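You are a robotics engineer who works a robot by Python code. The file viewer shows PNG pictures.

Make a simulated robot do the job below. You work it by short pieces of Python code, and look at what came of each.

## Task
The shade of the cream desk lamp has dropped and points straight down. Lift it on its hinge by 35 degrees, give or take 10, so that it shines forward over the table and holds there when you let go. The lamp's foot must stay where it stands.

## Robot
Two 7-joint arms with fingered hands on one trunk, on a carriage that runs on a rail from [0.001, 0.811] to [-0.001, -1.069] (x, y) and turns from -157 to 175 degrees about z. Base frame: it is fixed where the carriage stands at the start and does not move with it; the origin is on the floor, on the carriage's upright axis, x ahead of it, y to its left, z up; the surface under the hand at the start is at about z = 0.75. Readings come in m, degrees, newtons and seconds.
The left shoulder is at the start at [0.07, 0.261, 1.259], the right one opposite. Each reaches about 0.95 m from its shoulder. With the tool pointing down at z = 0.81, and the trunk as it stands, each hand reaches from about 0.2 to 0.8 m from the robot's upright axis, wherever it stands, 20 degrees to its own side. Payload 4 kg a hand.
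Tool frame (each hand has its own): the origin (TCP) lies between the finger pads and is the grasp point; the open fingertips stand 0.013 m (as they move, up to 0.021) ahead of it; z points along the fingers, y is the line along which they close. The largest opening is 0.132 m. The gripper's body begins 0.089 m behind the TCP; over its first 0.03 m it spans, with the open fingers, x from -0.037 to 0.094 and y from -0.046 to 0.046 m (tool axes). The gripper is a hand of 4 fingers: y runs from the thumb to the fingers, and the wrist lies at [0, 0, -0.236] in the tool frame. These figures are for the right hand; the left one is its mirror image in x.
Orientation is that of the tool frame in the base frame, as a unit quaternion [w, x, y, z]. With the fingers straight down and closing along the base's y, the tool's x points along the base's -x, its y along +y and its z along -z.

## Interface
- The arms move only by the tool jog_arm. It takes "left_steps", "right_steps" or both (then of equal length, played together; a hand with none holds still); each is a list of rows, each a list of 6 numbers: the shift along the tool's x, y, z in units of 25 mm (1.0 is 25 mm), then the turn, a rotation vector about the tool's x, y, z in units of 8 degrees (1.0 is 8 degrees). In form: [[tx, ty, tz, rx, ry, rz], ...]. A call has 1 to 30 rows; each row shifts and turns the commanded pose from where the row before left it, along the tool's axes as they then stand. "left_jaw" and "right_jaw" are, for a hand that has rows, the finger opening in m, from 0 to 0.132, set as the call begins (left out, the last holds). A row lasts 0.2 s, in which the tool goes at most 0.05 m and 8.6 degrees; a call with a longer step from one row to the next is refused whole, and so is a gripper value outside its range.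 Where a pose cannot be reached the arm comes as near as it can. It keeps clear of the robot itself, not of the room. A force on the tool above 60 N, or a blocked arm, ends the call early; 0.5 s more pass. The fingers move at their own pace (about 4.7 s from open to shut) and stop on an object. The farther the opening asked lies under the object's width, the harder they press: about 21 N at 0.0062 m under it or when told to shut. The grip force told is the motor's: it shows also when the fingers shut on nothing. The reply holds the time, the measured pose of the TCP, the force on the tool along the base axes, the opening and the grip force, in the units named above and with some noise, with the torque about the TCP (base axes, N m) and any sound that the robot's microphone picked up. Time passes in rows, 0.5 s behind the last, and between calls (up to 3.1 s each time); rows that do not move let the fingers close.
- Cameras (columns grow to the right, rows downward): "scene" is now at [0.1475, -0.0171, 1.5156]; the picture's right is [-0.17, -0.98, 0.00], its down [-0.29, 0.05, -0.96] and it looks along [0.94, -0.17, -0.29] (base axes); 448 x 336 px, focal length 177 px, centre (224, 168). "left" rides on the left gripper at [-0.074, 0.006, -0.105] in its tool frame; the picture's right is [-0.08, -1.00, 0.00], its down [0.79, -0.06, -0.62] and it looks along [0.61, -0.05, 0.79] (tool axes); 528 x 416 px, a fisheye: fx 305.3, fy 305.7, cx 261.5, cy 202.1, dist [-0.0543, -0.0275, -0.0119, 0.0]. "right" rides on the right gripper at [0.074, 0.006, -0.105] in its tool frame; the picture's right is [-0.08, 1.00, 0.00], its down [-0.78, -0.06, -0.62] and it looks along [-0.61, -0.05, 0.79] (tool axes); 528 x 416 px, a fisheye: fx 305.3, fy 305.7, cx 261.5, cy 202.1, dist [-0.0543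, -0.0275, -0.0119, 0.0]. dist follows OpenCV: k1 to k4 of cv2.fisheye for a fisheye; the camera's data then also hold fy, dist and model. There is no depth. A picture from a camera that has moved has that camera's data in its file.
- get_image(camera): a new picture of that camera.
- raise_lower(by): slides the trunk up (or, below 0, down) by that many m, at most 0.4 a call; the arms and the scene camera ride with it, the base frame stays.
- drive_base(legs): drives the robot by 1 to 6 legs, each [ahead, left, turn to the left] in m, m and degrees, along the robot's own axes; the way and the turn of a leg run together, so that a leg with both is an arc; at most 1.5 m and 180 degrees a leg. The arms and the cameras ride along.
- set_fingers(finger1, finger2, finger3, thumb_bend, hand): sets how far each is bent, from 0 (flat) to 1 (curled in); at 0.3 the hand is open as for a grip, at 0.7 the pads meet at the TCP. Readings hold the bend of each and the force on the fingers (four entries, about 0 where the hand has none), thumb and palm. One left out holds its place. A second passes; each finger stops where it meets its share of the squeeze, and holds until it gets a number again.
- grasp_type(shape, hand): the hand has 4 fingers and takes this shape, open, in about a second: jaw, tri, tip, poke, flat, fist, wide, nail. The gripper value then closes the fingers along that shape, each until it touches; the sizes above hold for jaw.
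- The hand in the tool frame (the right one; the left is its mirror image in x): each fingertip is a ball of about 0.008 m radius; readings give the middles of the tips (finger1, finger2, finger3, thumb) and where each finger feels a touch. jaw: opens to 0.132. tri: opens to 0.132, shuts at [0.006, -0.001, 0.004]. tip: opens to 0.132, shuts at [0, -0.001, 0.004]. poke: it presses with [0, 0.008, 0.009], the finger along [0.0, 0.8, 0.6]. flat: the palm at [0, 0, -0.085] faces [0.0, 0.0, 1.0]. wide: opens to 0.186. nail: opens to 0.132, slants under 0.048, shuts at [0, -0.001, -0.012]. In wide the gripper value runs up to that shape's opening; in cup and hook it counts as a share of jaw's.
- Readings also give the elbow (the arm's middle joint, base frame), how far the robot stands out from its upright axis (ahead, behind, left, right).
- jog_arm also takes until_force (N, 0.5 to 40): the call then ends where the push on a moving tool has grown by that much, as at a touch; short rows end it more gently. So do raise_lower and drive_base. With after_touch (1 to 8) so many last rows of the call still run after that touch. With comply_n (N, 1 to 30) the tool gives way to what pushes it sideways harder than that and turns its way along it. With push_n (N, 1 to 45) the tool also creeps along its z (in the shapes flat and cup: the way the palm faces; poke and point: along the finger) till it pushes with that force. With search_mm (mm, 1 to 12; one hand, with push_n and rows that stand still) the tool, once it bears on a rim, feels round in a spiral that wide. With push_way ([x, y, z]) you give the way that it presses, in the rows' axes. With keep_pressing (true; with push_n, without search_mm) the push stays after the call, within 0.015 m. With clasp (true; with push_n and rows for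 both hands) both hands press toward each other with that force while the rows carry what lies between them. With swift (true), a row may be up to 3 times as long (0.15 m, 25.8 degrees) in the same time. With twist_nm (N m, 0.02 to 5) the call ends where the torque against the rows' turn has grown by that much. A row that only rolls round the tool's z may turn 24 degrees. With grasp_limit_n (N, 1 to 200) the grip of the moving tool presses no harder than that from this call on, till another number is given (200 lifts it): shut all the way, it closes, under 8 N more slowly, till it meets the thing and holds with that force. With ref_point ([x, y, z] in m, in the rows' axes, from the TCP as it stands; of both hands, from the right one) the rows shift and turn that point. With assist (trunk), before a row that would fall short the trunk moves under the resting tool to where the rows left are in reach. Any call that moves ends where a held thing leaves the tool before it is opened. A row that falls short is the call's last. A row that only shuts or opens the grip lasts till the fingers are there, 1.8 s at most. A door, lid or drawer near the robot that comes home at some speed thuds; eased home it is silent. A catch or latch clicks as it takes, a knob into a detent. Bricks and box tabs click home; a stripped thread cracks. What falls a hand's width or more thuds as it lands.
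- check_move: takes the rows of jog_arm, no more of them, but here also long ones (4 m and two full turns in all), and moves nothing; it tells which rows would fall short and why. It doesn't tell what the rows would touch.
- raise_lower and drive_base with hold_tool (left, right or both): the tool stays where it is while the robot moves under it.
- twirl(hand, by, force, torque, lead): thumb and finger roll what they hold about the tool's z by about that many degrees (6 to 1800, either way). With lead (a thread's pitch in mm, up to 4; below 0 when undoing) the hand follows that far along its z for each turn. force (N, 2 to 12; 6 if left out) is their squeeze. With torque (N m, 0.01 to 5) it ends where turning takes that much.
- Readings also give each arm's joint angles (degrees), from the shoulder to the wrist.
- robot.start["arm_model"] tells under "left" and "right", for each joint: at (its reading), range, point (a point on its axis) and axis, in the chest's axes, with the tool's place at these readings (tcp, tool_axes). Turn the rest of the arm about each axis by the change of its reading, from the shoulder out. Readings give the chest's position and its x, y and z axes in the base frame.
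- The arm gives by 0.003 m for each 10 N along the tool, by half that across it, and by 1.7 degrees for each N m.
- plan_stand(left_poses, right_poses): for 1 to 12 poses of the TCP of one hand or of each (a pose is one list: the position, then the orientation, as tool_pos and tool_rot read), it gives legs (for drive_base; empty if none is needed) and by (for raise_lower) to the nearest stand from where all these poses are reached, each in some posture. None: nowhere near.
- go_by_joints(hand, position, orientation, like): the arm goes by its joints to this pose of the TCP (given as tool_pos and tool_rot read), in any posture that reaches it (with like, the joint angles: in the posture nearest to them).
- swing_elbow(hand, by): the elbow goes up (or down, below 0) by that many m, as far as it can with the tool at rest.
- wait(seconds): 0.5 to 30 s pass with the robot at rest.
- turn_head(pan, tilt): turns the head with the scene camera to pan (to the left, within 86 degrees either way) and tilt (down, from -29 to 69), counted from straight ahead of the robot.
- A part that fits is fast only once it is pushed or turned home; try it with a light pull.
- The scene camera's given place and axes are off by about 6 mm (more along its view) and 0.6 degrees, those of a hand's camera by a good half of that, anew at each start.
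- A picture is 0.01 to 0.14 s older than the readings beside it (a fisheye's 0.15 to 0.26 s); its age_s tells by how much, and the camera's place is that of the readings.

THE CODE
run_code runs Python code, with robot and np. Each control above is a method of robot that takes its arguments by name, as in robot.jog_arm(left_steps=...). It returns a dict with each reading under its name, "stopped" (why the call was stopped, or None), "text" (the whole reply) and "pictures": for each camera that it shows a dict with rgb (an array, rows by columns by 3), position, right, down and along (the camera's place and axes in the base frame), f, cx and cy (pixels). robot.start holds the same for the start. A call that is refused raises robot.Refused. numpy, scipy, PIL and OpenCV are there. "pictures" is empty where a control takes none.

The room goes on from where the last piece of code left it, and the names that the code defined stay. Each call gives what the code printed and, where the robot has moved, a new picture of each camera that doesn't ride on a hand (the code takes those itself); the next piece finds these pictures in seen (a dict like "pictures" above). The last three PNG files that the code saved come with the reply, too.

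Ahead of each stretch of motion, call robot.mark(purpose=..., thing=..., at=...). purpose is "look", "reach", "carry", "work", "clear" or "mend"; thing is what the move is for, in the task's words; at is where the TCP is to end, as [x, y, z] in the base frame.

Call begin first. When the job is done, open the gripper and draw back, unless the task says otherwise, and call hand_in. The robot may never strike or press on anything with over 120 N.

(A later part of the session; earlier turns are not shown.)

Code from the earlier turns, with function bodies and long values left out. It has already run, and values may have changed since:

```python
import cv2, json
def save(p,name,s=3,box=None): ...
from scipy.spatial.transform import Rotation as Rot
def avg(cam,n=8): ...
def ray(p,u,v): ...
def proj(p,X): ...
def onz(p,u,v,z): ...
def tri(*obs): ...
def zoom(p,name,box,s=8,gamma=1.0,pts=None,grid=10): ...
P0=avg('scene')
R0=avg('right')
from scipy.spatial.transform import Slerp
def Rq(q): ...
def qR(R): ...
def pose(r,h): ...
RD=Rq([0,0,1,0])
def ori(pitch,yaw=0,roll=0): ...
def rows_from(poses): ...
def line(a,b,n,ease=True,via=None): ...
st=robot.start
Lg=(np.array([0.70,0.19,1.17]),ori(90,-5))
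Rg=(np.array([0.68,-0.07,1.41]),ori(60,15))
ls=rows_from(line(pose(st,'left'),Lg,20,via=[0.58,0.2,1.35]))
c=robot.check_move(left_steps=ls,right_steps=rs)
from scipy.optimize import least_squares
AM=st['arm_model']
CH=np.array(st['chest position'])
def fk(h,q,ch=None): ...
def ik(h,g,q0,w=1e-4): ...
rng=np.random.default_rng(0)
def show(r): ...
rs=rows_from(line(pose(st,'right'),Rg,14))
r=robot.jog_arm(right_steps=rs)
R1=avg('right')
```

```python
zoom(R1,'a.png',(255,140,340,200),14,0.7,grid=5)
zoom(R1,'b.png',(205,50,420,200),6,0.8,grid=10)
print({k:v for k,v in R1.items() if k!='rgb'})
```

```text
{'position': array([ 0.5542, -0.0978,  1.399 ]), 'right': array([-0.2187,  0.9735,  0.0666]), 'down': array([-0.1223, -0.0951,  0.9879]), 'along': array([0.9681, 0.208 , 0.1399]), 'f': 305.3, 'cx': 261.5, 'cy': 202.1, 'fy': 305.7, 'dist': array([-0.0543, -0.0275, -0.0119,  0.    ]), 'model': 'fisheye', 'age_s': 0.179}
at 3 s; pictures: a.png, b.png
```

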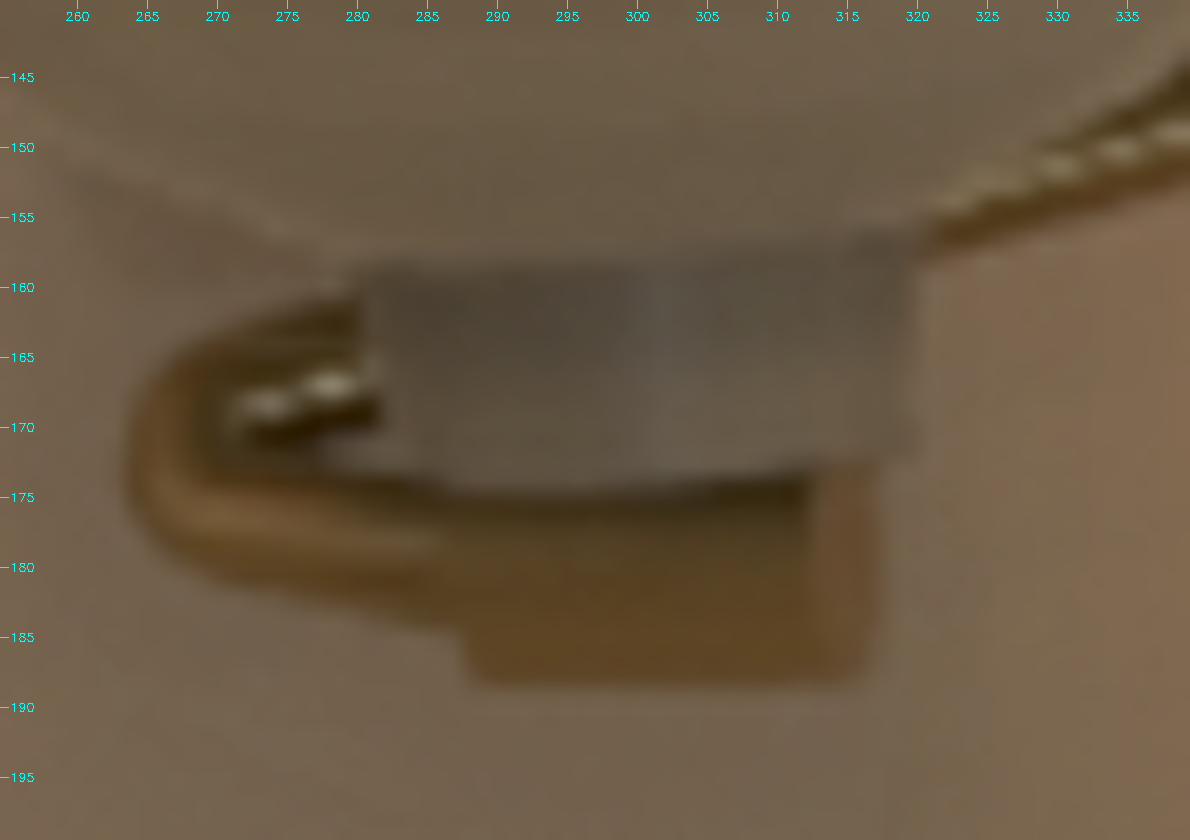

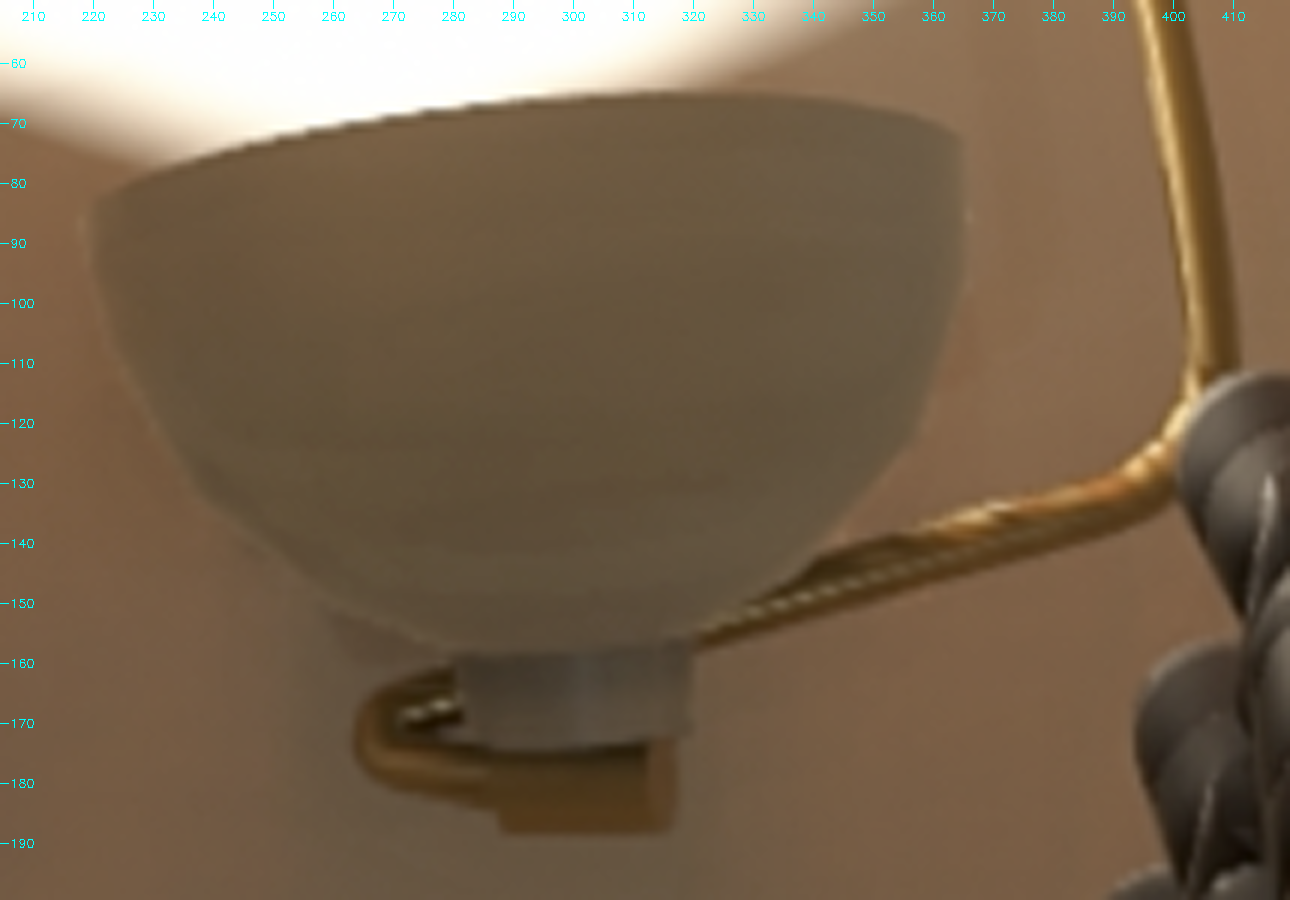

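```python
print('loop',tri((R1,264,173),(R0,346,342.5)),tri((R1,264,173),(P0,189.3,138.7)))
print('barrel',tri((R1,301,180.5),(P0,179.5,137.8)))
print('rim right',tri((R1,219,85),(R0,314,292)),tri((R1,219,85),(P0,202.7,164.5)))
print('rim left',tri((R1,365,73),(P0,161.5,169.5)))
print('bend',tri((R1,402,127),(P0,146,155)))
print('shelf BL',tri((R1,62,161),(R0,404/2-.25,682/2-.25)))
for uv in [(386,0),(398,50),(407,105)]:
    d=ray(R1,*uv); print([np.round(R1['position']+d*(x-R1['position'][0])/d[0],3) for x in (0.82,0.86,0.9,0.94)])
for uv in [(361.5,144.5),(375,169),(389,195)]:
    d=ray(R0,*uv); print([np.round(R0['position']+d*(x-R0['position'][0])/d[0],3) for x in (0.82,0.86,0.9,0.94)])
for uv in [(158,275),(152,226),(146,180),(144,162)]:
    d=ray(P0,*uv); print([np.round(P0['position']+d*(x-P0['position'][0])/d[0],3) for x in (0.82,0.86,0.9,0.94)])
```

```text
loop (array([ 0.9104, -0.0168,  1.4158]), [array([-0.8,  0.1]), array([ 0.5, -0.1])]) (array([ 0.9466, -0.0048,  1.4144]), [array([ 1.9, -2.5]), array([ 0.6, -0.7])])
barrel (array([0.9117, 0.0342, 1.4245]), [array([ 2.2, -3.3]), array([ 0.6, -1. ])])
rim right (array([ 0.874 , -0.0689,  1.3151]), [array([-2.,  0.]), array([ 1.1, -0.1])]) (array([ 0.9618, -0.0578,  1.2891]), [array([ 0.3, -2.1]), array([ 0. , -0.6])])
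rim left (array([0.8738, 0.1154, 1.296 ]), [array([0.1, 1.3]), array([0. , 0.4])])
bend (array([0.8722, 0.1671, 1.3623]), [array([ 0.2, -0.9]), array([ 0. , -0.3])])
shelf BL (array([ 0.974 , -0.3046,  1.3693]), [array([-2. , -0.6]), array([1.5, 0.9])])
[array([0.82 , 0.136, 1.198]), array([0.86 , 0.171, 1.168]), array([0.9  , 0.207, 1.137]), array([0.94 , 0.242, 1.107])]
[array([0.82 , 0.135, 1.274]), array([0.86 , 0.169, 1.256]), array([0.9  , 0.204, 1.237]), array([0.94 , 0.239, 1.218])]
[array([0.82 , 0.135, 1.343]), array([0.86 , 0.17 , 1.335]), array([0.9  , 0.205, 1.327]), array([0.94 , 0.24 , 1.318])]
[array([0.82 , 0.142, 0.838]), array([0.86 , 0.167, 0.763]), array([0.9  , 0.193, 0.688]), array([0.94 , 0.218, 0.613])]
[array([0.82 , 0.14 , 0.981]), array([0.86 , 0.166, 0.919]), array([0.9  , 0.191, 0.857]), array([0.94 , 0.216, 0.796])]
[array([0.82 , 0.14 , 1.098]), array([0.86 , 0.166, 1.047]), array([0.9  , 0.191, 0.997]), array([0.94 , 0.217, 0.946])]
[array([0.82 , 0.17 , 0.813]), array([0.86 , 0.181, 0.772]), array([0.9  , 0.193, 0.73 ]), array([0.94 , 0.204, 0.688])]
[array([0.82 , 0.167, 1.072]), array([0.86 , 0.178, 1.046]), array([0.9  , 0.189, 1.02 ]), array([0.94 , 0.2  , 0.993])]
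[array([0.82 , 0.166, 1.275]), array([0.86 , 0.177, 1.261]), array([0.9  , 0.188, 1.247]), array([0.94 , 0.198, 1.233])]
[array([0.82 , 0.164, 1.346]), array([0.86 , 0.175, 1.336]), array([0.9  , 0.186, 1.326]), array([0.94 , 0.197, 1.316])]
at 3 s; pictures: none, as the robot has not moved
```

```python
from scipy.ndimage import map_coordinates, gaussian_filter
def edge(p,u,v,du,dv,w=3):
    s=np.arange(-w,w+.01,.1); n=np.array([du,dv],float); n/=np.linalg.norm(n)
    g=0
    for c in range(3):
        im=gaussian_filter(p['rgb'][...,c].astype(float),.6)
        g=g+np.gradient(map_coordinates(im,[v+s*n[1],u+s*n[0]],order=3))**2
    k=s[np.argmax(g)]; return (u+k*n[0],v+k*n[1])
rim1=[edge(R1,u,v,0,1) for u,v in [(223,81.5),(230,77.5),(240,74.3),(250,72),(260,70),(270,68.3),(280,67),(290,66),(300,65.2),(310,64.8),(320,64.8),(330,65),(340,65.8),(350,67),(358,69),(362,70.8)]]
rim0=[edge(R0,u,v,a,b) for u,v,a,b in [(315,288,1,.3),(319,282,1,1),(325,277,1,1.3),(332,272,1,2),(340,268,1,2),(350,264,1,3),(360,261.5,0,1),(370,260,0,1),(378,260,0,1),(385,261.5,0,1)]]
rimP=[edge(P0,u,v,0,1,2) for u,v in [(165,171),(170,171.5),(176,171.3),(182,170.8),(188,170),(194,168.5),(199,167)]]
def circ(c,n,rad,N=720):
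    n=np.array(n,float)/np.linalg.norm(n); a=np.cross(n,[0.3,1,0.1]);a/=np.linalg.norm(a);b=np.cross(n,a);t=np.linspace(0,2*np.pi,N+1)
    return np.array(c)+rad*(np.outer(np.cos(t),a)+np.outer(np.sin(t),b))
def cdist(p,C,pts):
    q=proj(p,C); out=[]
    for x in np.array(pts):
        k=np.argmin(((q[:-1]-x)**2).sum(1)); d=q[k+1]-q[k]; d/=np.linalg.norm(d); e=x-q[k]; out.append(d[0]*e[1]-d[1]*e[0])
    return np.array(out)
def f(x): 
    C=circ(x[:3],[0,0,1],x[3]); return np.r_[cdist(R1,C,rim1),cdist(R0,C,rim0),proj(R1,C)[:,0].min()-219,proj(R1,C)[:,0].max()-365]
s=least_squares(f,[0.87,0.015,1.31,0.083],x_scale=.01); print(s.x,np.round(s.fun,1)); rimfit=s.x
print(np.round(cdist(P0,circ(s.x[:3],[0,0,1],s.x[3]),rimP),1))
def f2(x): 
    C=circ(x[:3],[x[4],x[5],1],x[3]); return np.r_[cdist(R1,C,rim1),cdist(R0,C,rim0),proj(R1,C)[:,0].min()-219,proj(R1,C)[:,0].max()-365]
s=least_squares(f2,[0.87,0.015,1.31,0.083,0,0],x_scale=.01); print(s.x,np.round(s.fun,1))
for uv in [(301,180.5),(300.5,165),(315,180),(315,188.3),(315,172)]:
    d=ray(R1,*uv); t=np.dot(rimfit[:2]-R1['position'][:2],d[:2])/np.dot(d[:2],d[:2]); print(uv,R1['position']+t*d,np.degrees(np.arctan2(d[1],d[0])))
```

```text
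[0.8687 0.0151 1.3192 0.0827] [ 0.9  0.5 -0.9 -1.2 -1.7 -1.5 -1.8 -1.2 -0.9 -0.5  0.1  0.8  1.4  1.8
  2.6  2.9  1.9  1.3 -0.1 -0.1 -0.3 -0.9 -0.6  0.2  0.   0.4 -0.3  2.8]
[ 5.8  3.   2.   0.8  0.3 -0.1  0.1]
[0.8671 0.013  1.3113 0.0811 0.0983 0.0629] [-0.3  0.3 -0.3 -0.1 -0.4 -0.1 -0.4  0.1  0.1  0.2  0.3  0.4  0.3 -0.1
 -0.1 -0.   1.3  0.9 -0.1  0.3  0.2 -0.5 -0.3  0.  -0.5 -0.4 -0.8 -0.3]
(301, 180.5) [0.8686 0.0155 1.4249] 19.821532264758005
(300.5, 165) [0.8684 0.0159 1.4079] 19.89554553156254
(315, 180) [0.8627 0.0298 1.4251] 22.467635472616976
(315, 188.3) [0.8629 0.0294 1.4342] 22.3907354692609
(315, 172) [0.8625 0.0302 1.4163] 22.546976386288144
at 3 s; pictures: none, as the robot has not moved
```

```python
C0=s.x[:3].copy(); RAD=s.x[3]; N0=np.array([s.x[4],s.x[5],1]);N0/=np.linalg.norm(N0)
H=np.array([0.878,0.019,1.425]); az=np.radians(218); F=np.array([np.cos(az),np.sin(az),0]); Z=np.array([0,0,1.]); AX=np.cross(F,Z)
print('axis',AX, Rot.from_rotvec(AX*.1).apply(-Z))
fr=F-N0*(F@N0); fr/=np.linalg.norm(fr); PF=C0+RAD*fr; print('front rim',PF)
ct=np.array([-0.033,0.022,-0.012])
O1=ori(112,38)
def tcp_for(P,O): return (P-O.apply(ct),O)
G1=tcp_for(PF+0.045*F-0.03*Z,O1); print(G1[0])
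cur=pose(r,'right')
path=line(cur,G1,18,via=[0.715,-0.105,1.30])
dmin=9
for p,O in path:
    for tip in [[-.023,.074,.005],[-.023,.02,.005],[0,-.076,.004],[0,-.02,.004],[.023,.074,.005]]:
        X=p+O.apply(tip); dmin=min(dmin,np.hypot(*(X-C0)[:2])-RAD)
print('clear',dmin)
rs=rows_from(path); print(np.abs(rs).max(0))
rest=[G1,tcp_for(PF-0.025*Z,O1)]+[tcp_for(H+Rot.from_rotvec(AX*np.radians(a)).apply(PF-H),ori(112-a*.6,38)) for a in (0,12,24,36)]
print(robot.check_move(right_steps=rs+rows_from(rest))['text'])
```

```text
axis [-0.6157  0.788   0.    ] [-0.0787 -0.0615 -0.995 ]
front rim [ 0.8036 -0.0367  1.3207]
[ 0.8002 -0.0672  1.2646]
clear 0.02176296823570839
[0.3728 0.1737 0.3455 0.2086 0.4449 0.0139]
every row is in reach
right fingertips at the last pose, as now bent (base frame): [[0.75, -0.012, 1.339], [0.75, -0.012, 1.362], [0.75, -0.012, 1.385], [0.842, -0.13, 1.361]]
at 3 s; pictures: scene
```

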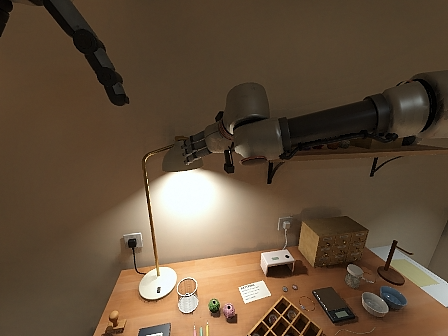

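```python
robot.mark(purpose='reach',thing='shade of the cream desk lamp',at=[float(v) for v in G1[0]])
r=robot.jog_arm(right_steps=rs,right_jaw=0.03); show(r); print(r['right_fingertips'])
R2=avg('right'); P2=avg('scene')
zoom(R2,'c.png',(0,0,528,416),2.5,0.8,grid=40,pts=proj(R2,circ(C0,N0,RAD,90)))
zoom(P2,'a.png',(100,100,330,330),5,0.7,grid=20)
```

```text
stopped None t 7.5
left tool_pos=[0.3848, 0.1413, 1.5402] tool_rot=[0.0, -0.001, 1.0, -0.001] wrist_force=[0.7, -0.3, -0.4] ft_torque=[0.0, -0.01, 0.03] finger_gap=0.1319 grip_force=0.0 bend=[0.3, 0.3, 0.3, 0.3] finger forces=[0.0, 0.0, 0.0, 0.0, 0.1, 0.0] joint angles=[167.6, 15.4, -136.6, 64.4, -21.8, 115.2, -57.6] elbow=[0.1705, 0.3393, 1.6107]
right tool_pos=[0.8006, -0.0679, 1.2635] tool_rot=[0.784, -0.183, 0.527, 0.272] wrist_force=[-0.1, -0.6, -0.2] ft_torque=[-0.02, 0.01, 0.0] finger_gap=0.03 grip_force=0.1 bend=[0.61, 0.61, 0.61, 0.61] finger forces=[0.1, 0.0, 0.0, 0.1, 0.1, 0.0] joint angles=[74.9, 32.5, -77.5, 72.5, -102.6, -22.0, 89.1] elbow=[0.3916, -0.4336, 1.1804]
{"right joints allow a turn about the tool's z of": [80.0, -300.0]} [-0.0009, 0.0005, 1.2589]
[[0.0234, 0.0236, 0.005], [0.0, 0.0221, 0.0043], [-0.0233, 0.0223, 0.0056], [0.0001, -0.0244, 0.0035]]
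at 7 s; pictures: scene, c.png, a.png
```

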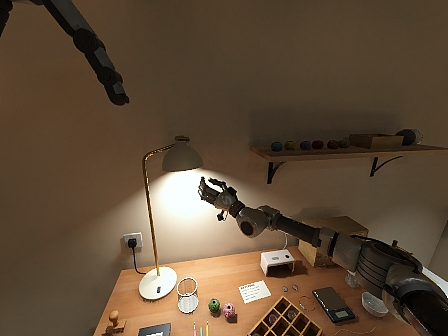

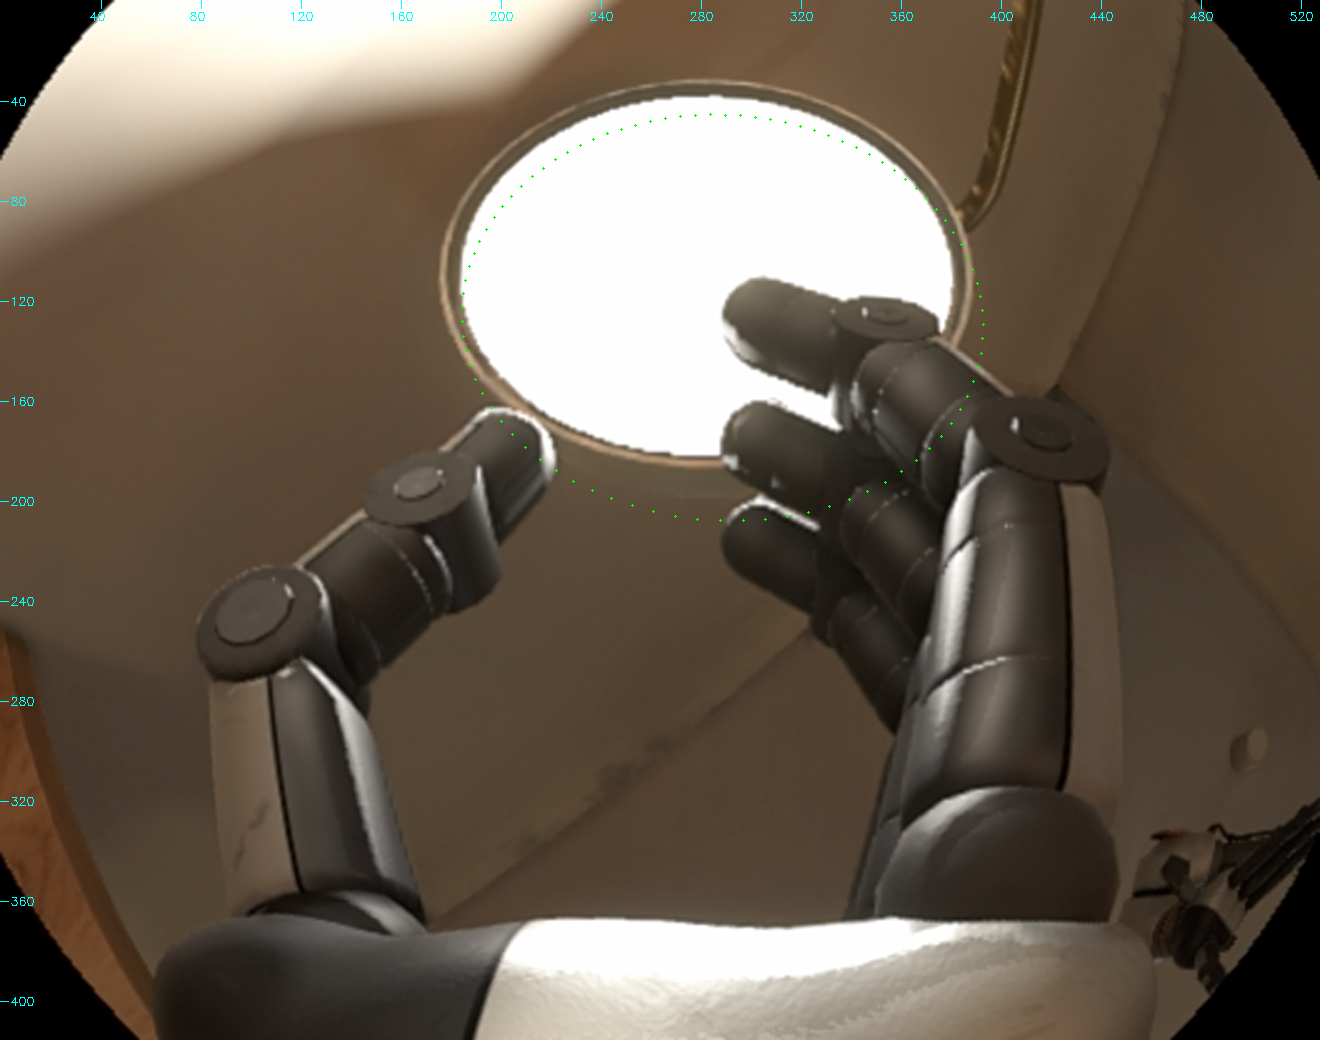

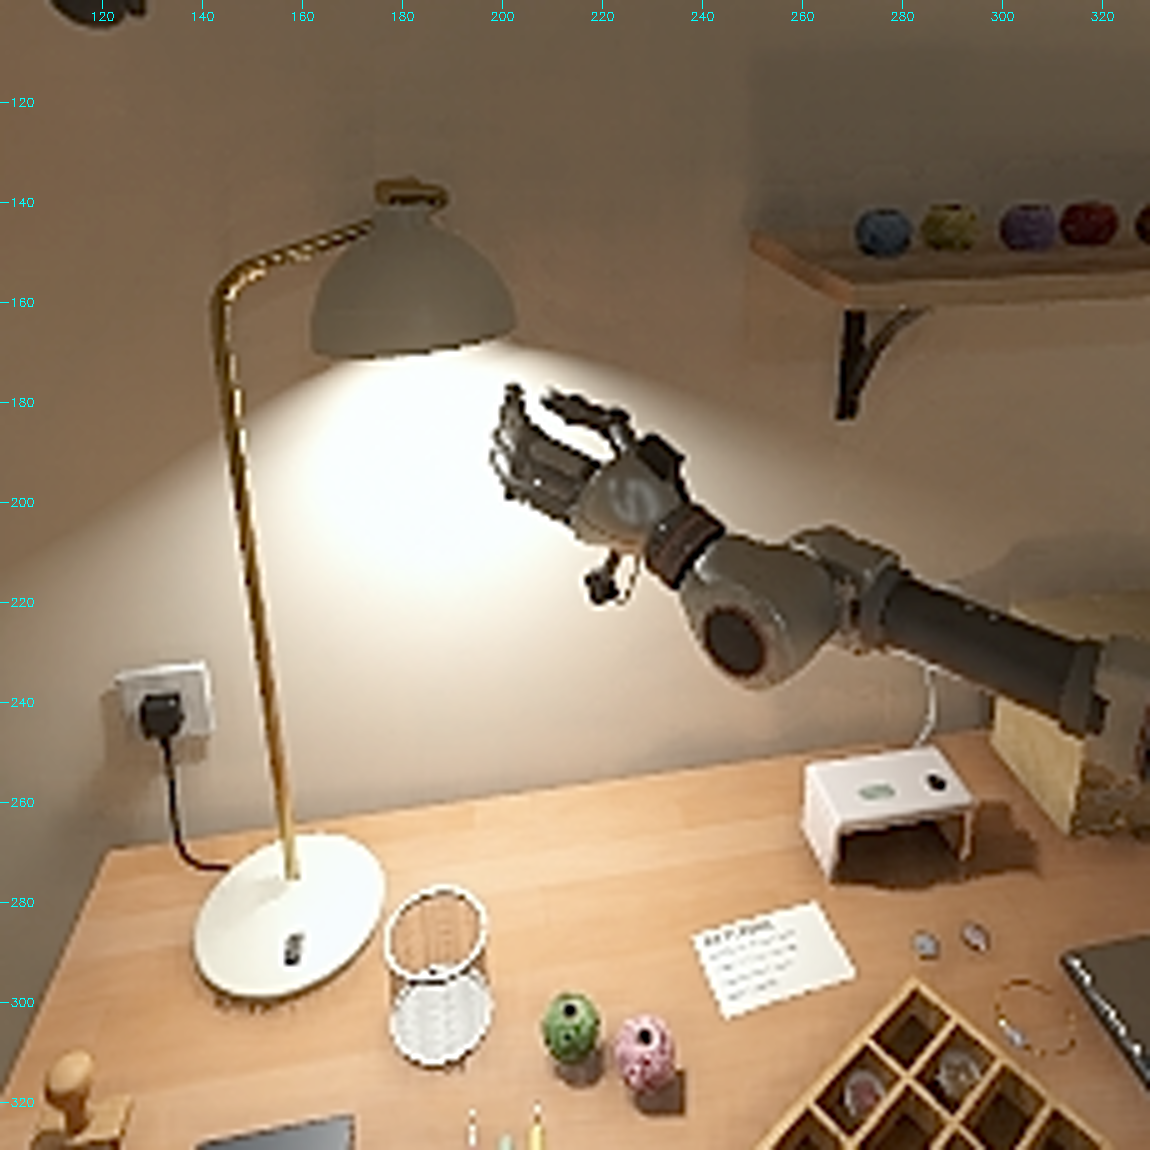

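```python
zoom(R2,'c.png',(165,20,400,240),5.5,0.9,grid=10)
# radial profiles round the glowing disc
def radial(p,c,angs,rmax=135):
    im=p['rgb'].astype(float); g=im.mean(2); outs=[];ins=[]
    for a in np.radians(angs):
        s_=np.arange(20,rmax,.1); d=np.array([np.cos(a),np.sin(a)])
        pr=map_coordinates(g,[c[1]+s_*d[1],c[0]+s_*d[0]],order=1)
        k=np.argmax(pr<200); ins.append(c+s_[k]*d)
        seg=pr[k+12:k+130]; j=np.argmin(np.gradient(gaussian_filter(seg,4))[5:])+5
        outs.append(c+s_[k+12+j]*d)
    return np.array(ins),np.array(outs)
angs=list(range(90,136,9))+list(range(150,340,10))+[0,5]
ins2,rim2=radial(R2,np.array([282,110.]),angs)
def f3(x):
    C=circ(x[:3],[x[4],x[5],1],x[3]); return np.r_[cdist(R1,C,rim1),cdist(R0,C,rim0),cdist(R2,C,rim2),proj(R1,C)[:,0].min()-219,proj(R1,C)[:,0].max()-365]
s=least_squares(f3,[0.88,0.018,1.305,0.083,0.05,0.05],x_scale=.01,loss='soft_l1'); print(s.x,np.round(s.fun,1))
zoom(R2,'b.png',(165,20,400,240),5.5,0.9,grid=10,pts=np.r_[rim2,proj(R2,circ(s.x[:3],[s.x[4],s.x[5],1],s.x[3],180))])
```

```text
[0.8838 0.0206 1.3066 0.0858 0.0919 0.0623] [ 0.1  0.4 -0.4 -0.3 -0.6 -0.4 -0.8 -0.4 -0.4 -0.3 -0.2 -0.2 -0.3 -0.8
 -0.8 -0.9  3.   3.2  2.5  2.9  2.8  2.1  2.1  2.2  1.3  0.8  0.3  0.3
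 -0.   0.2  0.4 -4.6  0.  -0.1  0.2  0.3  0.3  0.2  0.2 -0.1 -0.  -0.
  5.4 -0.2 -0.1  0.1 -0.2 -0.5 -0.4 -0.4 -0.4 -0.5 71.8  0.4  1.1]
at 7 s; pictures: c.png, b.png
```

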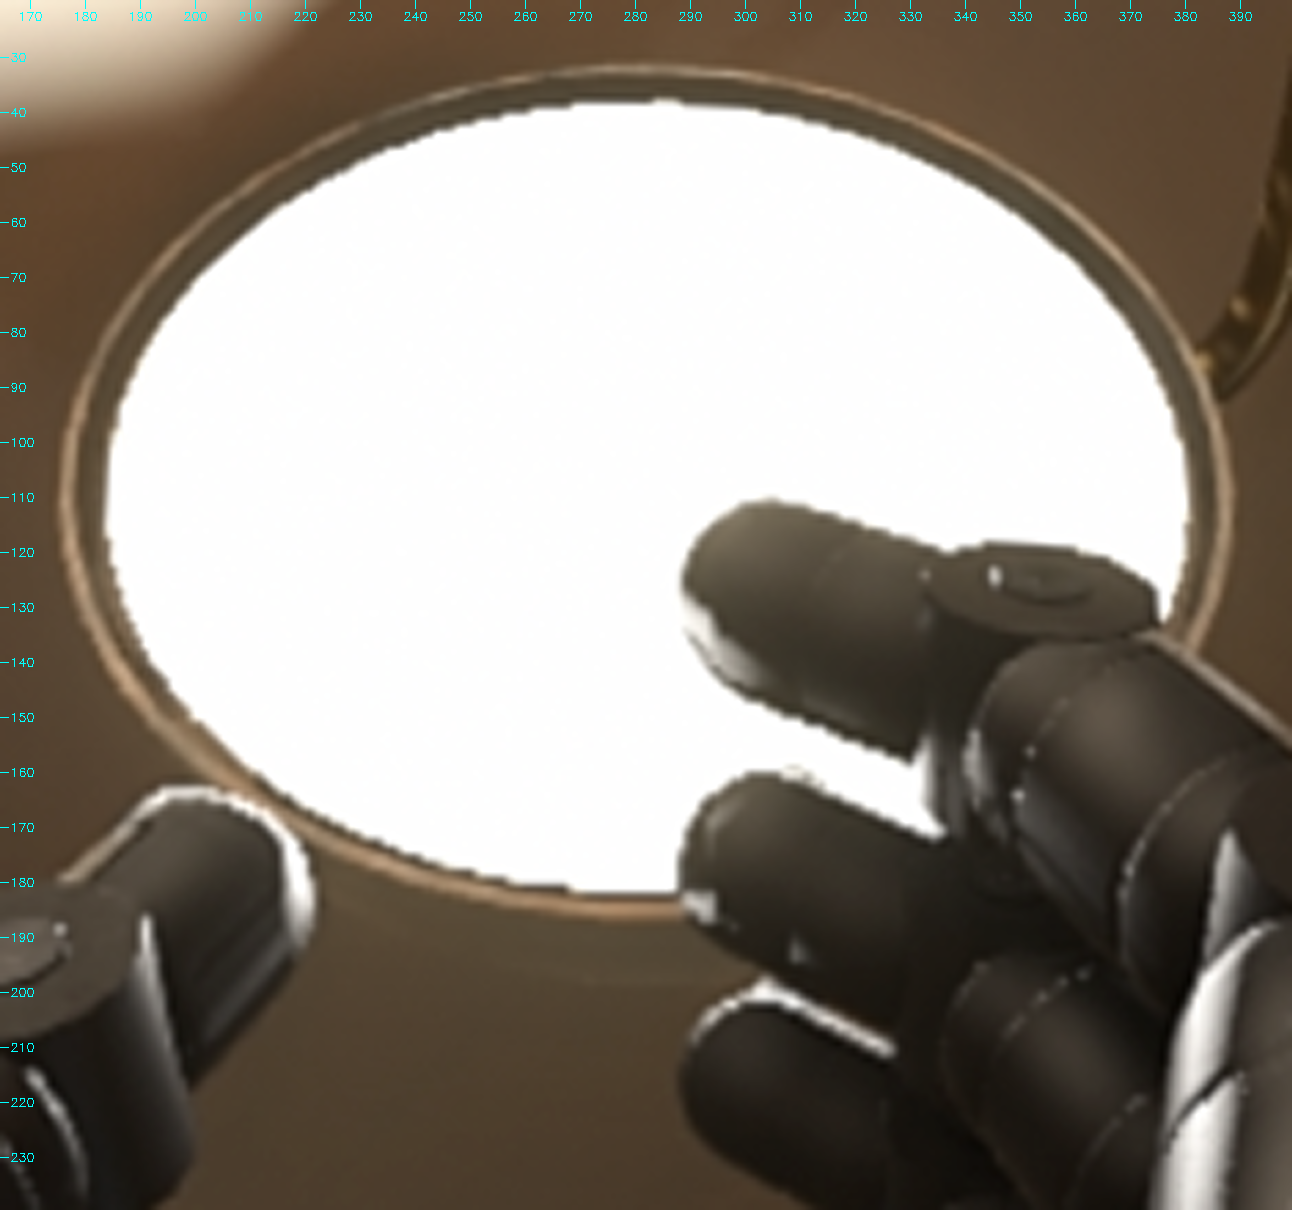

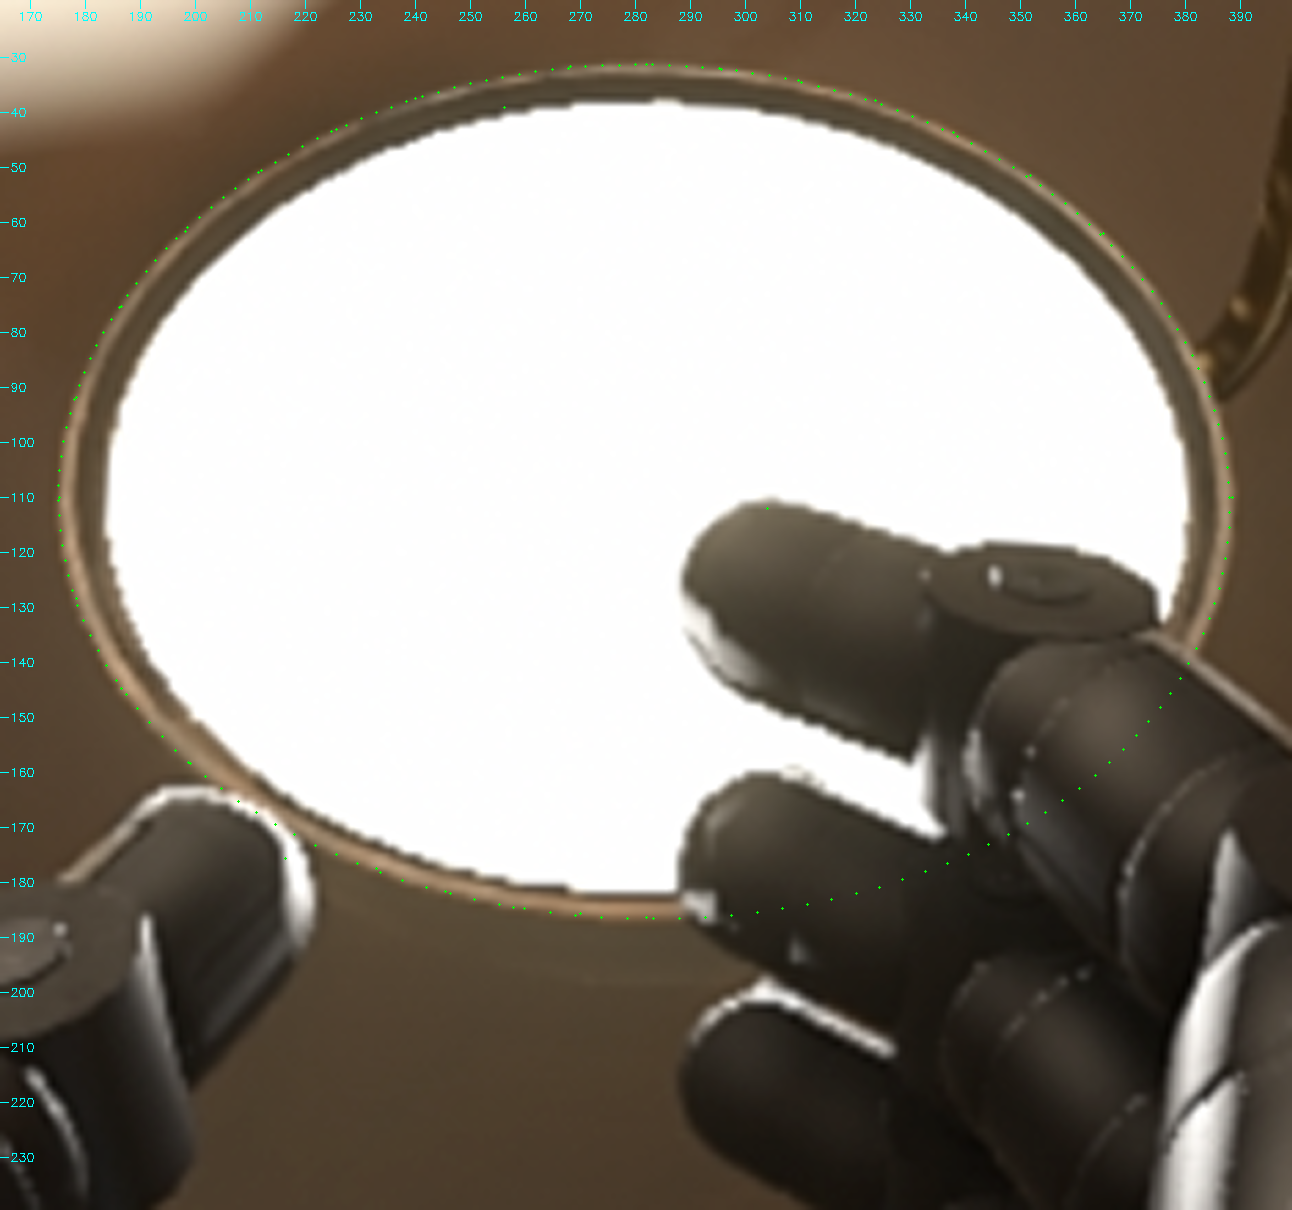

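```python
C0=s.x[:3].copy(); RAD=s.x[3]; N0=np.array([s.x[4],s.x[5],1]);N0/=np.linalg.norm(N0)
H=np.array([0.895,0.0265,1.427]); az=np.radians(217); F=np.array([np.cos(az),np.sin(az),0]); AX=np.cross(F,Z)
fr=F-N0*(F@N0); fr/=np.linalg.norm(fr); PF=C0+RAD*fr; print('front rim',PF)
ct=np.array([-0.032,0.028,-0.009]); O2=ori(92,37)
G2=tcp_for(PF-0.004*N0,O2); print(G2[0])
cur=pose(r,'right')
path=line(cur,G2,8,via=G2[0]-[0.005,0.004,0.016])
for p,O in path:
    X=p+O.apply([-.023,.022,.005]); print(round((X-C0)@N0+.008,4),round((X-PF)@fr,4))
robot.mark(purpose='reach',thing='shade of the cream desk lamp',at=[float(v) for v in G2[0]])
r=robot.jog_arm(right_steps=rows_from(path)+[[0]*6]*2); show(r)
R3=avg('right'); P3=avg('scene')
zoom(R3,'c.png',(0,0,528,416),2.5,0.8,grid=40,pts=proj(R3,circ(C0,N0,RAD,90)))
zoom(P3,'a.png',(100,100,330,330),5,0.7,grid=20)
```

```text
front rim [ 0.8157 -0.0308  1.3161]
[ 0.8403 -0.0473  1.2804]
-0.0255 0.0355
-0.0244 0.0287
-0.0225 0.0199
-0.0199 0.0106
-0.0167 0.002
-0.0129 -0.005
-0.0091 -0.0102
-0.0055 -0.0134
-0.0028 -0.0152
stopped None t 9.7
left tool_pos=[0.3848, 0.1413, 1.5402] tool_rot=[0.0, -0.001, 1.0, -0.001] wrist_force=[-0.7, -0.7, 0.6] ft_torque=[0.0, 0.02, 0.0] finger_gap=0.1319 grip_force=0.0 bend=[0.3, 0.3, 0.3, 0.3] finger forces=[0.0, 0.0, 0.0, 0.1, 0.0, 0.0] joint angles=[167.6, 15.5, -136.6, 64.6, -21.8, 115.1, -57.6] elbow=[0.1704, 0.3394, 1.6119]
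right tool_pos=[0.8393, -0.0465, 1.2809] tool_rot=[0.681, -0.219, 0.66, 0.229] wrist_force=[-1.2, 0.1, 0.5] ft_torque=[0.01, -0.02, -0.01] finger_gap=0.03 grip_force=0.1 bend=[0.61, 0.61, 0.61, 0.61] finger forces=[0.0, 0.0, 0.0, 0.0, 0.1, 0.1] joint angles=[79.5, 27.7, -67.8, 67.5, -102.2, 10.1, 87.0] elbow=[0.4125, -0.4086, 1.2101]
{'left_mean force': [-0.07, 0.09, 0.17], 'right_mean force': [-0.28, -0.21, 0.08], "right joints allow a turn about the tool's z of": [130.0, -340.0]} [-0.0008, 0.0005, 1.2596]
at 10 s; pictures: scene, c.png, a.png
```

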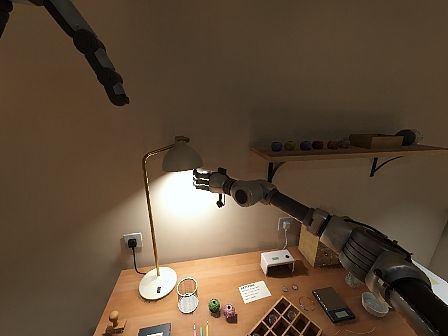

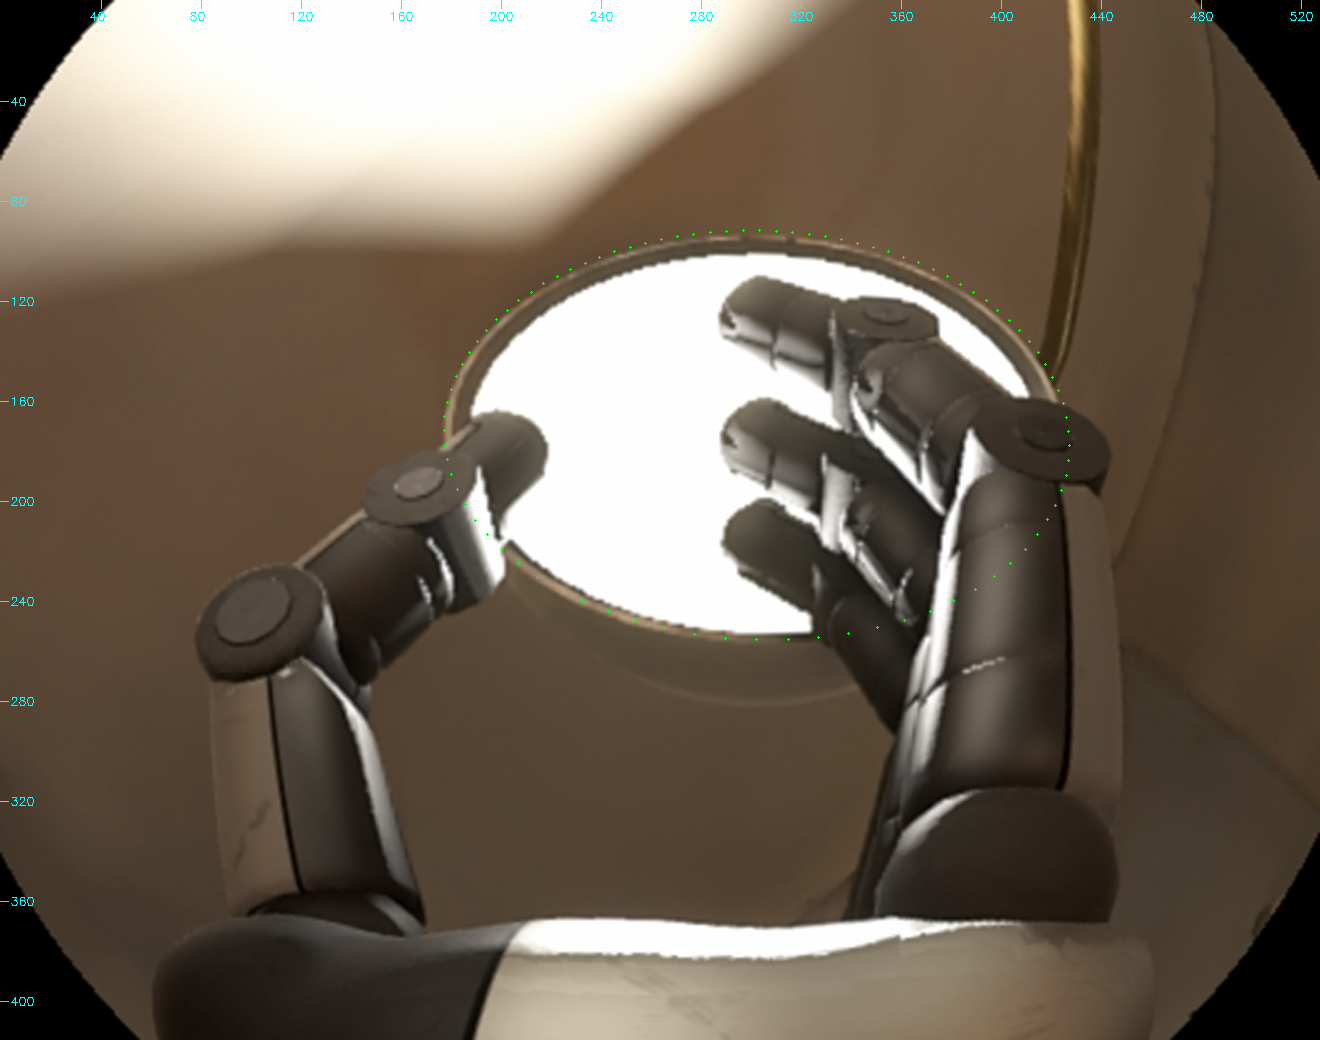

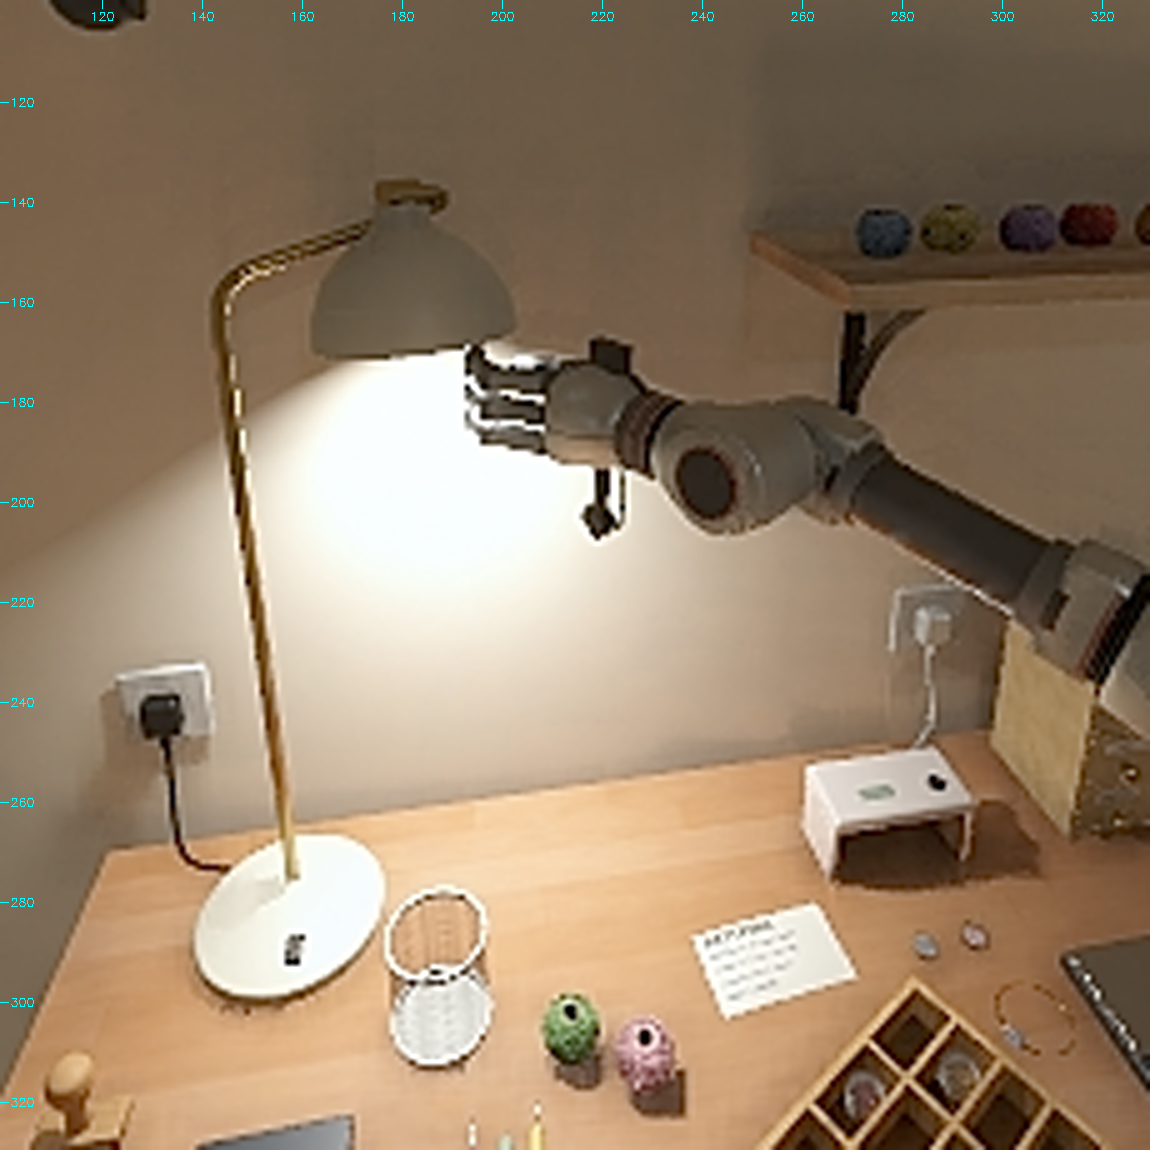

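```python
def radial(p,c,angs,r0=20,rmax=150):
    g=p['rgb'].astype(float).mean(2); outs=[];ins=[]
    for a in np.radians(angs):
        s_=np.arange(r0,rmax+20,.1); d=np.array([np.cos(a),np.sin(a)])
        pr=map_coordinates(g,[c[1]+s_*d[1],c[0]+s_*d[0]],order=1)
        k=np.argmax(pr<200); ins.append(c+s_[k]*d)
        seg=pr[k+15:k+130]; j=np.argmin(np.gradient(gaussian_filter(seg,4))[7:])+7
        outs.append(c+s_[k+15+j]*d)
    return np.array(ins),np.array(outs)
ins3,rim3=radial(R3,np.array([270,165.]),list(range(82,142,8))+list(range(186,296,8)))
rim3=np.r_[rim3,[edge(R3,u,v,a,b,1.5) for u,v,a,b in [(330,95,0,1),(350,99,-1,3),(370,106.5,-1,2),(390,118,-1,1.3),(408,133.5,-1,1)]]]
rim2c=rim2[np.abs(cdist(R2,circ(C0,N0,RAD),rim2))<1.5]
def camadj(p,x):
    B=np.array([p['right'],p['down'],p['along']]).T; B2=B@Rot.from_rotvec(x[3:]).as_matrix()
    q=dict(p); q['position']=p['position']+B@x[:3]; q['right'],q['down'],q['along']=B2.T; return q
def f4(x):
    C=circ(x[:3],[x[4],x[5],1],x[3]); a=[camadj(p,x[6:]) for p in (R0,R1,R2,R3)]
    return np.r_[cdist(a[0],C,rim0),cdist(a[1],C,rim1),cdist(a[2],C,rim2c),cdist(a[3],C,rim3),proj(a[1],C)[:,0].min()-219,proj(a[1],C)[:,0].max()-365,x[6:9]/0.002,x[9:]/np.radians(.2)]
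s=least_squares(f4,np.r_[C0,RAD,.09,.06,np.zeros(6)],x_scale=.01,loss='soft_l1'); print(s.x,np.round(s.fun,1))
def ta(n): return np.degrees(np.arctan2(np.hypot(n[0],n[1]),n[2])),np.degrees(np.arctan2(n[1],n[0]))+180
print(ta([s.x[4],s.x[5],1]))
def fit1(p,pts,c,n,rad):
    f=lambda x: cdist(p,circ(x[:3],[x[3],x[4],1],rad),pts)
    s=least_squares(f,np.r_[c,n[0]/n[2],n[1]/n[2]],x_scale=.01,loss='soft_l1',f_scale=.5); n=np.r_[s.x[3:],1]; n/=np.linalg.norm(n)
    return s.x[:3],n,ta(n),np.median(np.abs(s.fun))
print(fit1(R2,rim2c,C0,N0,s.x[3])); print(fit1(R3,rim3,C0,N0,s.x[3]))
```

```text
[ 0.8841  0.0233  1.3103  0.0871  0.0751  0.0593  0.0004 -0.0012 -0.0003
 -0.0115  0.0083 -0.0045] [ 0.5  0.7  0.   0.5  0.5 -0.1  0.   0.3 -0.3 -0.5  0.   0.5 -0.2 -0.1
 -0.4 -0.1 -0.5 -0.   0.1  0.1  0.3  0.3  0.3 -0.2 -0.3 -0.5  0.   0.1
 -0.3  0.   0.2 -0.1 -0.2  0.2  0.3  0.3  0.2  0.1 -0.2 -0.2 -0.3 -0.5
 -0.4 -0.2 -0.4 -0.8 -0.6 -0.6 -0.7 -0.7 -0.1 -0.   0.   0.2 -0.   0.1
 -0.1 -0.4 -0.   0.2 -0.1 -0.1 -0.1  0.2 -0.2 -0.   0.  -0.2 -0.   6.3
  0.2  0.9  0.1  0.1  0.3  0.5  0.7 -0.5  2.4  0.2 -0.6 -0.2 -3.3  2.4
 -1.3]
(np.float64(5.4643531001991414), np.float64(218.32180240271845))
(array([0.8857, 0.0224, 1.3085]), array([0.0877, 0.0636, 0.9941]), (np.float64(6.220463474490814), np.float64(215.94716563560033)), np.float64(0.08849881219201314))
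(array([0.8865, 0.0223, 1.3099]), array([0.0904, 0.0591, 0.9941]), (np.float64(6.201725538854628), np.float64(213.15622560133784)), np.float64(0.1230719179086122))
at 10 s; pictures: none, as the robot has not moved
```

```python
C0=np.array([0.886,0.0225,1.3095]); RAD=0.0871; N0=np.array([0.086,0.061,1]);N0/=np.linalg.norm(N0)
H=np.array([0.896,0.028,1.429])
def arc(g,angs): 
    out=[]
    for a in angs:
        Q=Rot.from_rotvec(AX*np.radians(a)); out.append((H+Q.apply(g[0]-H),Q*g[1]))
    return out
cur=pose(r,'right')
T0=(cur[0]+0.006*N0,cur[1])
path=[cur,(cur[0]+0.003*N0,cur[1])]+arc(T0,np.linspace(0,12,11))
robot.mark(purpose='work',thing='shade of the cream desk lamp',at=[float(v) for v in path[-1][0]])
r=robot.jog_arm(right_steps=rows_from(path)+[[0]*6]*2,until_force=5); show(r); print(r['text'][:200])
R4=avg('right'); P4=avg('scene')
Q=Rot.from_rotvec(AX*np.radians(12))
zoom(R4,'c.png',(0,0,528,416),2.5,0.8,grid=40,pts=proj(R4,circ(H+Q.apply(C0-H),Q.apply(N0),RAD,90)))
zoom(P4,'a.png',(100,100,330,330),5,0.7,grid=20)
```

```text
stopped stopped in row 6 (right hand): the force on the tool changed by as much as was asked; the commanded pose now lies on the row's line, as far along as the tool got t 11.3
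left tool_pos=[0.3848, 0.1413, 1.5402] tool_rot=[0.0, -0.001, 1.0, -0.001] wrist_force=[-0.2, -0.7, 0.1] ft_torque=[-0.01, 0.01, -0.01] finger_gap=0.1319 grip_force=0.0 bend=[0.3, 0.3, 0.3, 0.3] finger forces=[0.0, 0.0, 0.0, 0.0, 0.0, 0.0] joint angles=[167.6, 15.5, -136.6, 64.6, -21.8, 115.1, -57.6] elbow=[0.1704, 0.3394, 1.6119]
right tool_pos=[0.8354, -0.0496, 1.2895] tool_rot=[0.665, -0.228, 0.676, 0.221] wrist_force=[-0.3, 0.2, -1.3] ft_torque=[-0.01, 0.01, 0.01] finger_gap=0.0298 grip_force=0.1 bend=[0.61, 0.61, 0.61, 0.61] finger forces=[0.0, 0.0, 1.6, 0.1, 0.1, 0.0] joint angles=[81.4, 28.4, -67.2, 68.7, -104.4, 15.3, 89.9] elbow=[0.4089, -0.4136, 1.2213]
{'right_touch': [None, None, [-0.03, 0.0227, 0.0064], None], "right joints allow a turn about the tool's z of": [130.0, -350.0], 'stopped in row 6 (right hand)': "the force on the tool changed by as much as was asked; the commanded pose now lies on the row's line, as far along as the tool got"} [-0.0008, 0.0005, 1.2596]
time: 11.3
left_tool_pos: [0.3848, 0.1413, 1.5402]
left_tool_rot: [0.0, -0.001, 1.0, -0.001]
left_wrist_force: [-0.2, -0.7, 0.1]
left_ft_torque: [-0.01, 0.01, -0.01]
left_finger_gap: 0.1319
left_grip_
at 11 s; pictures: scene, c.png, a.png
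```

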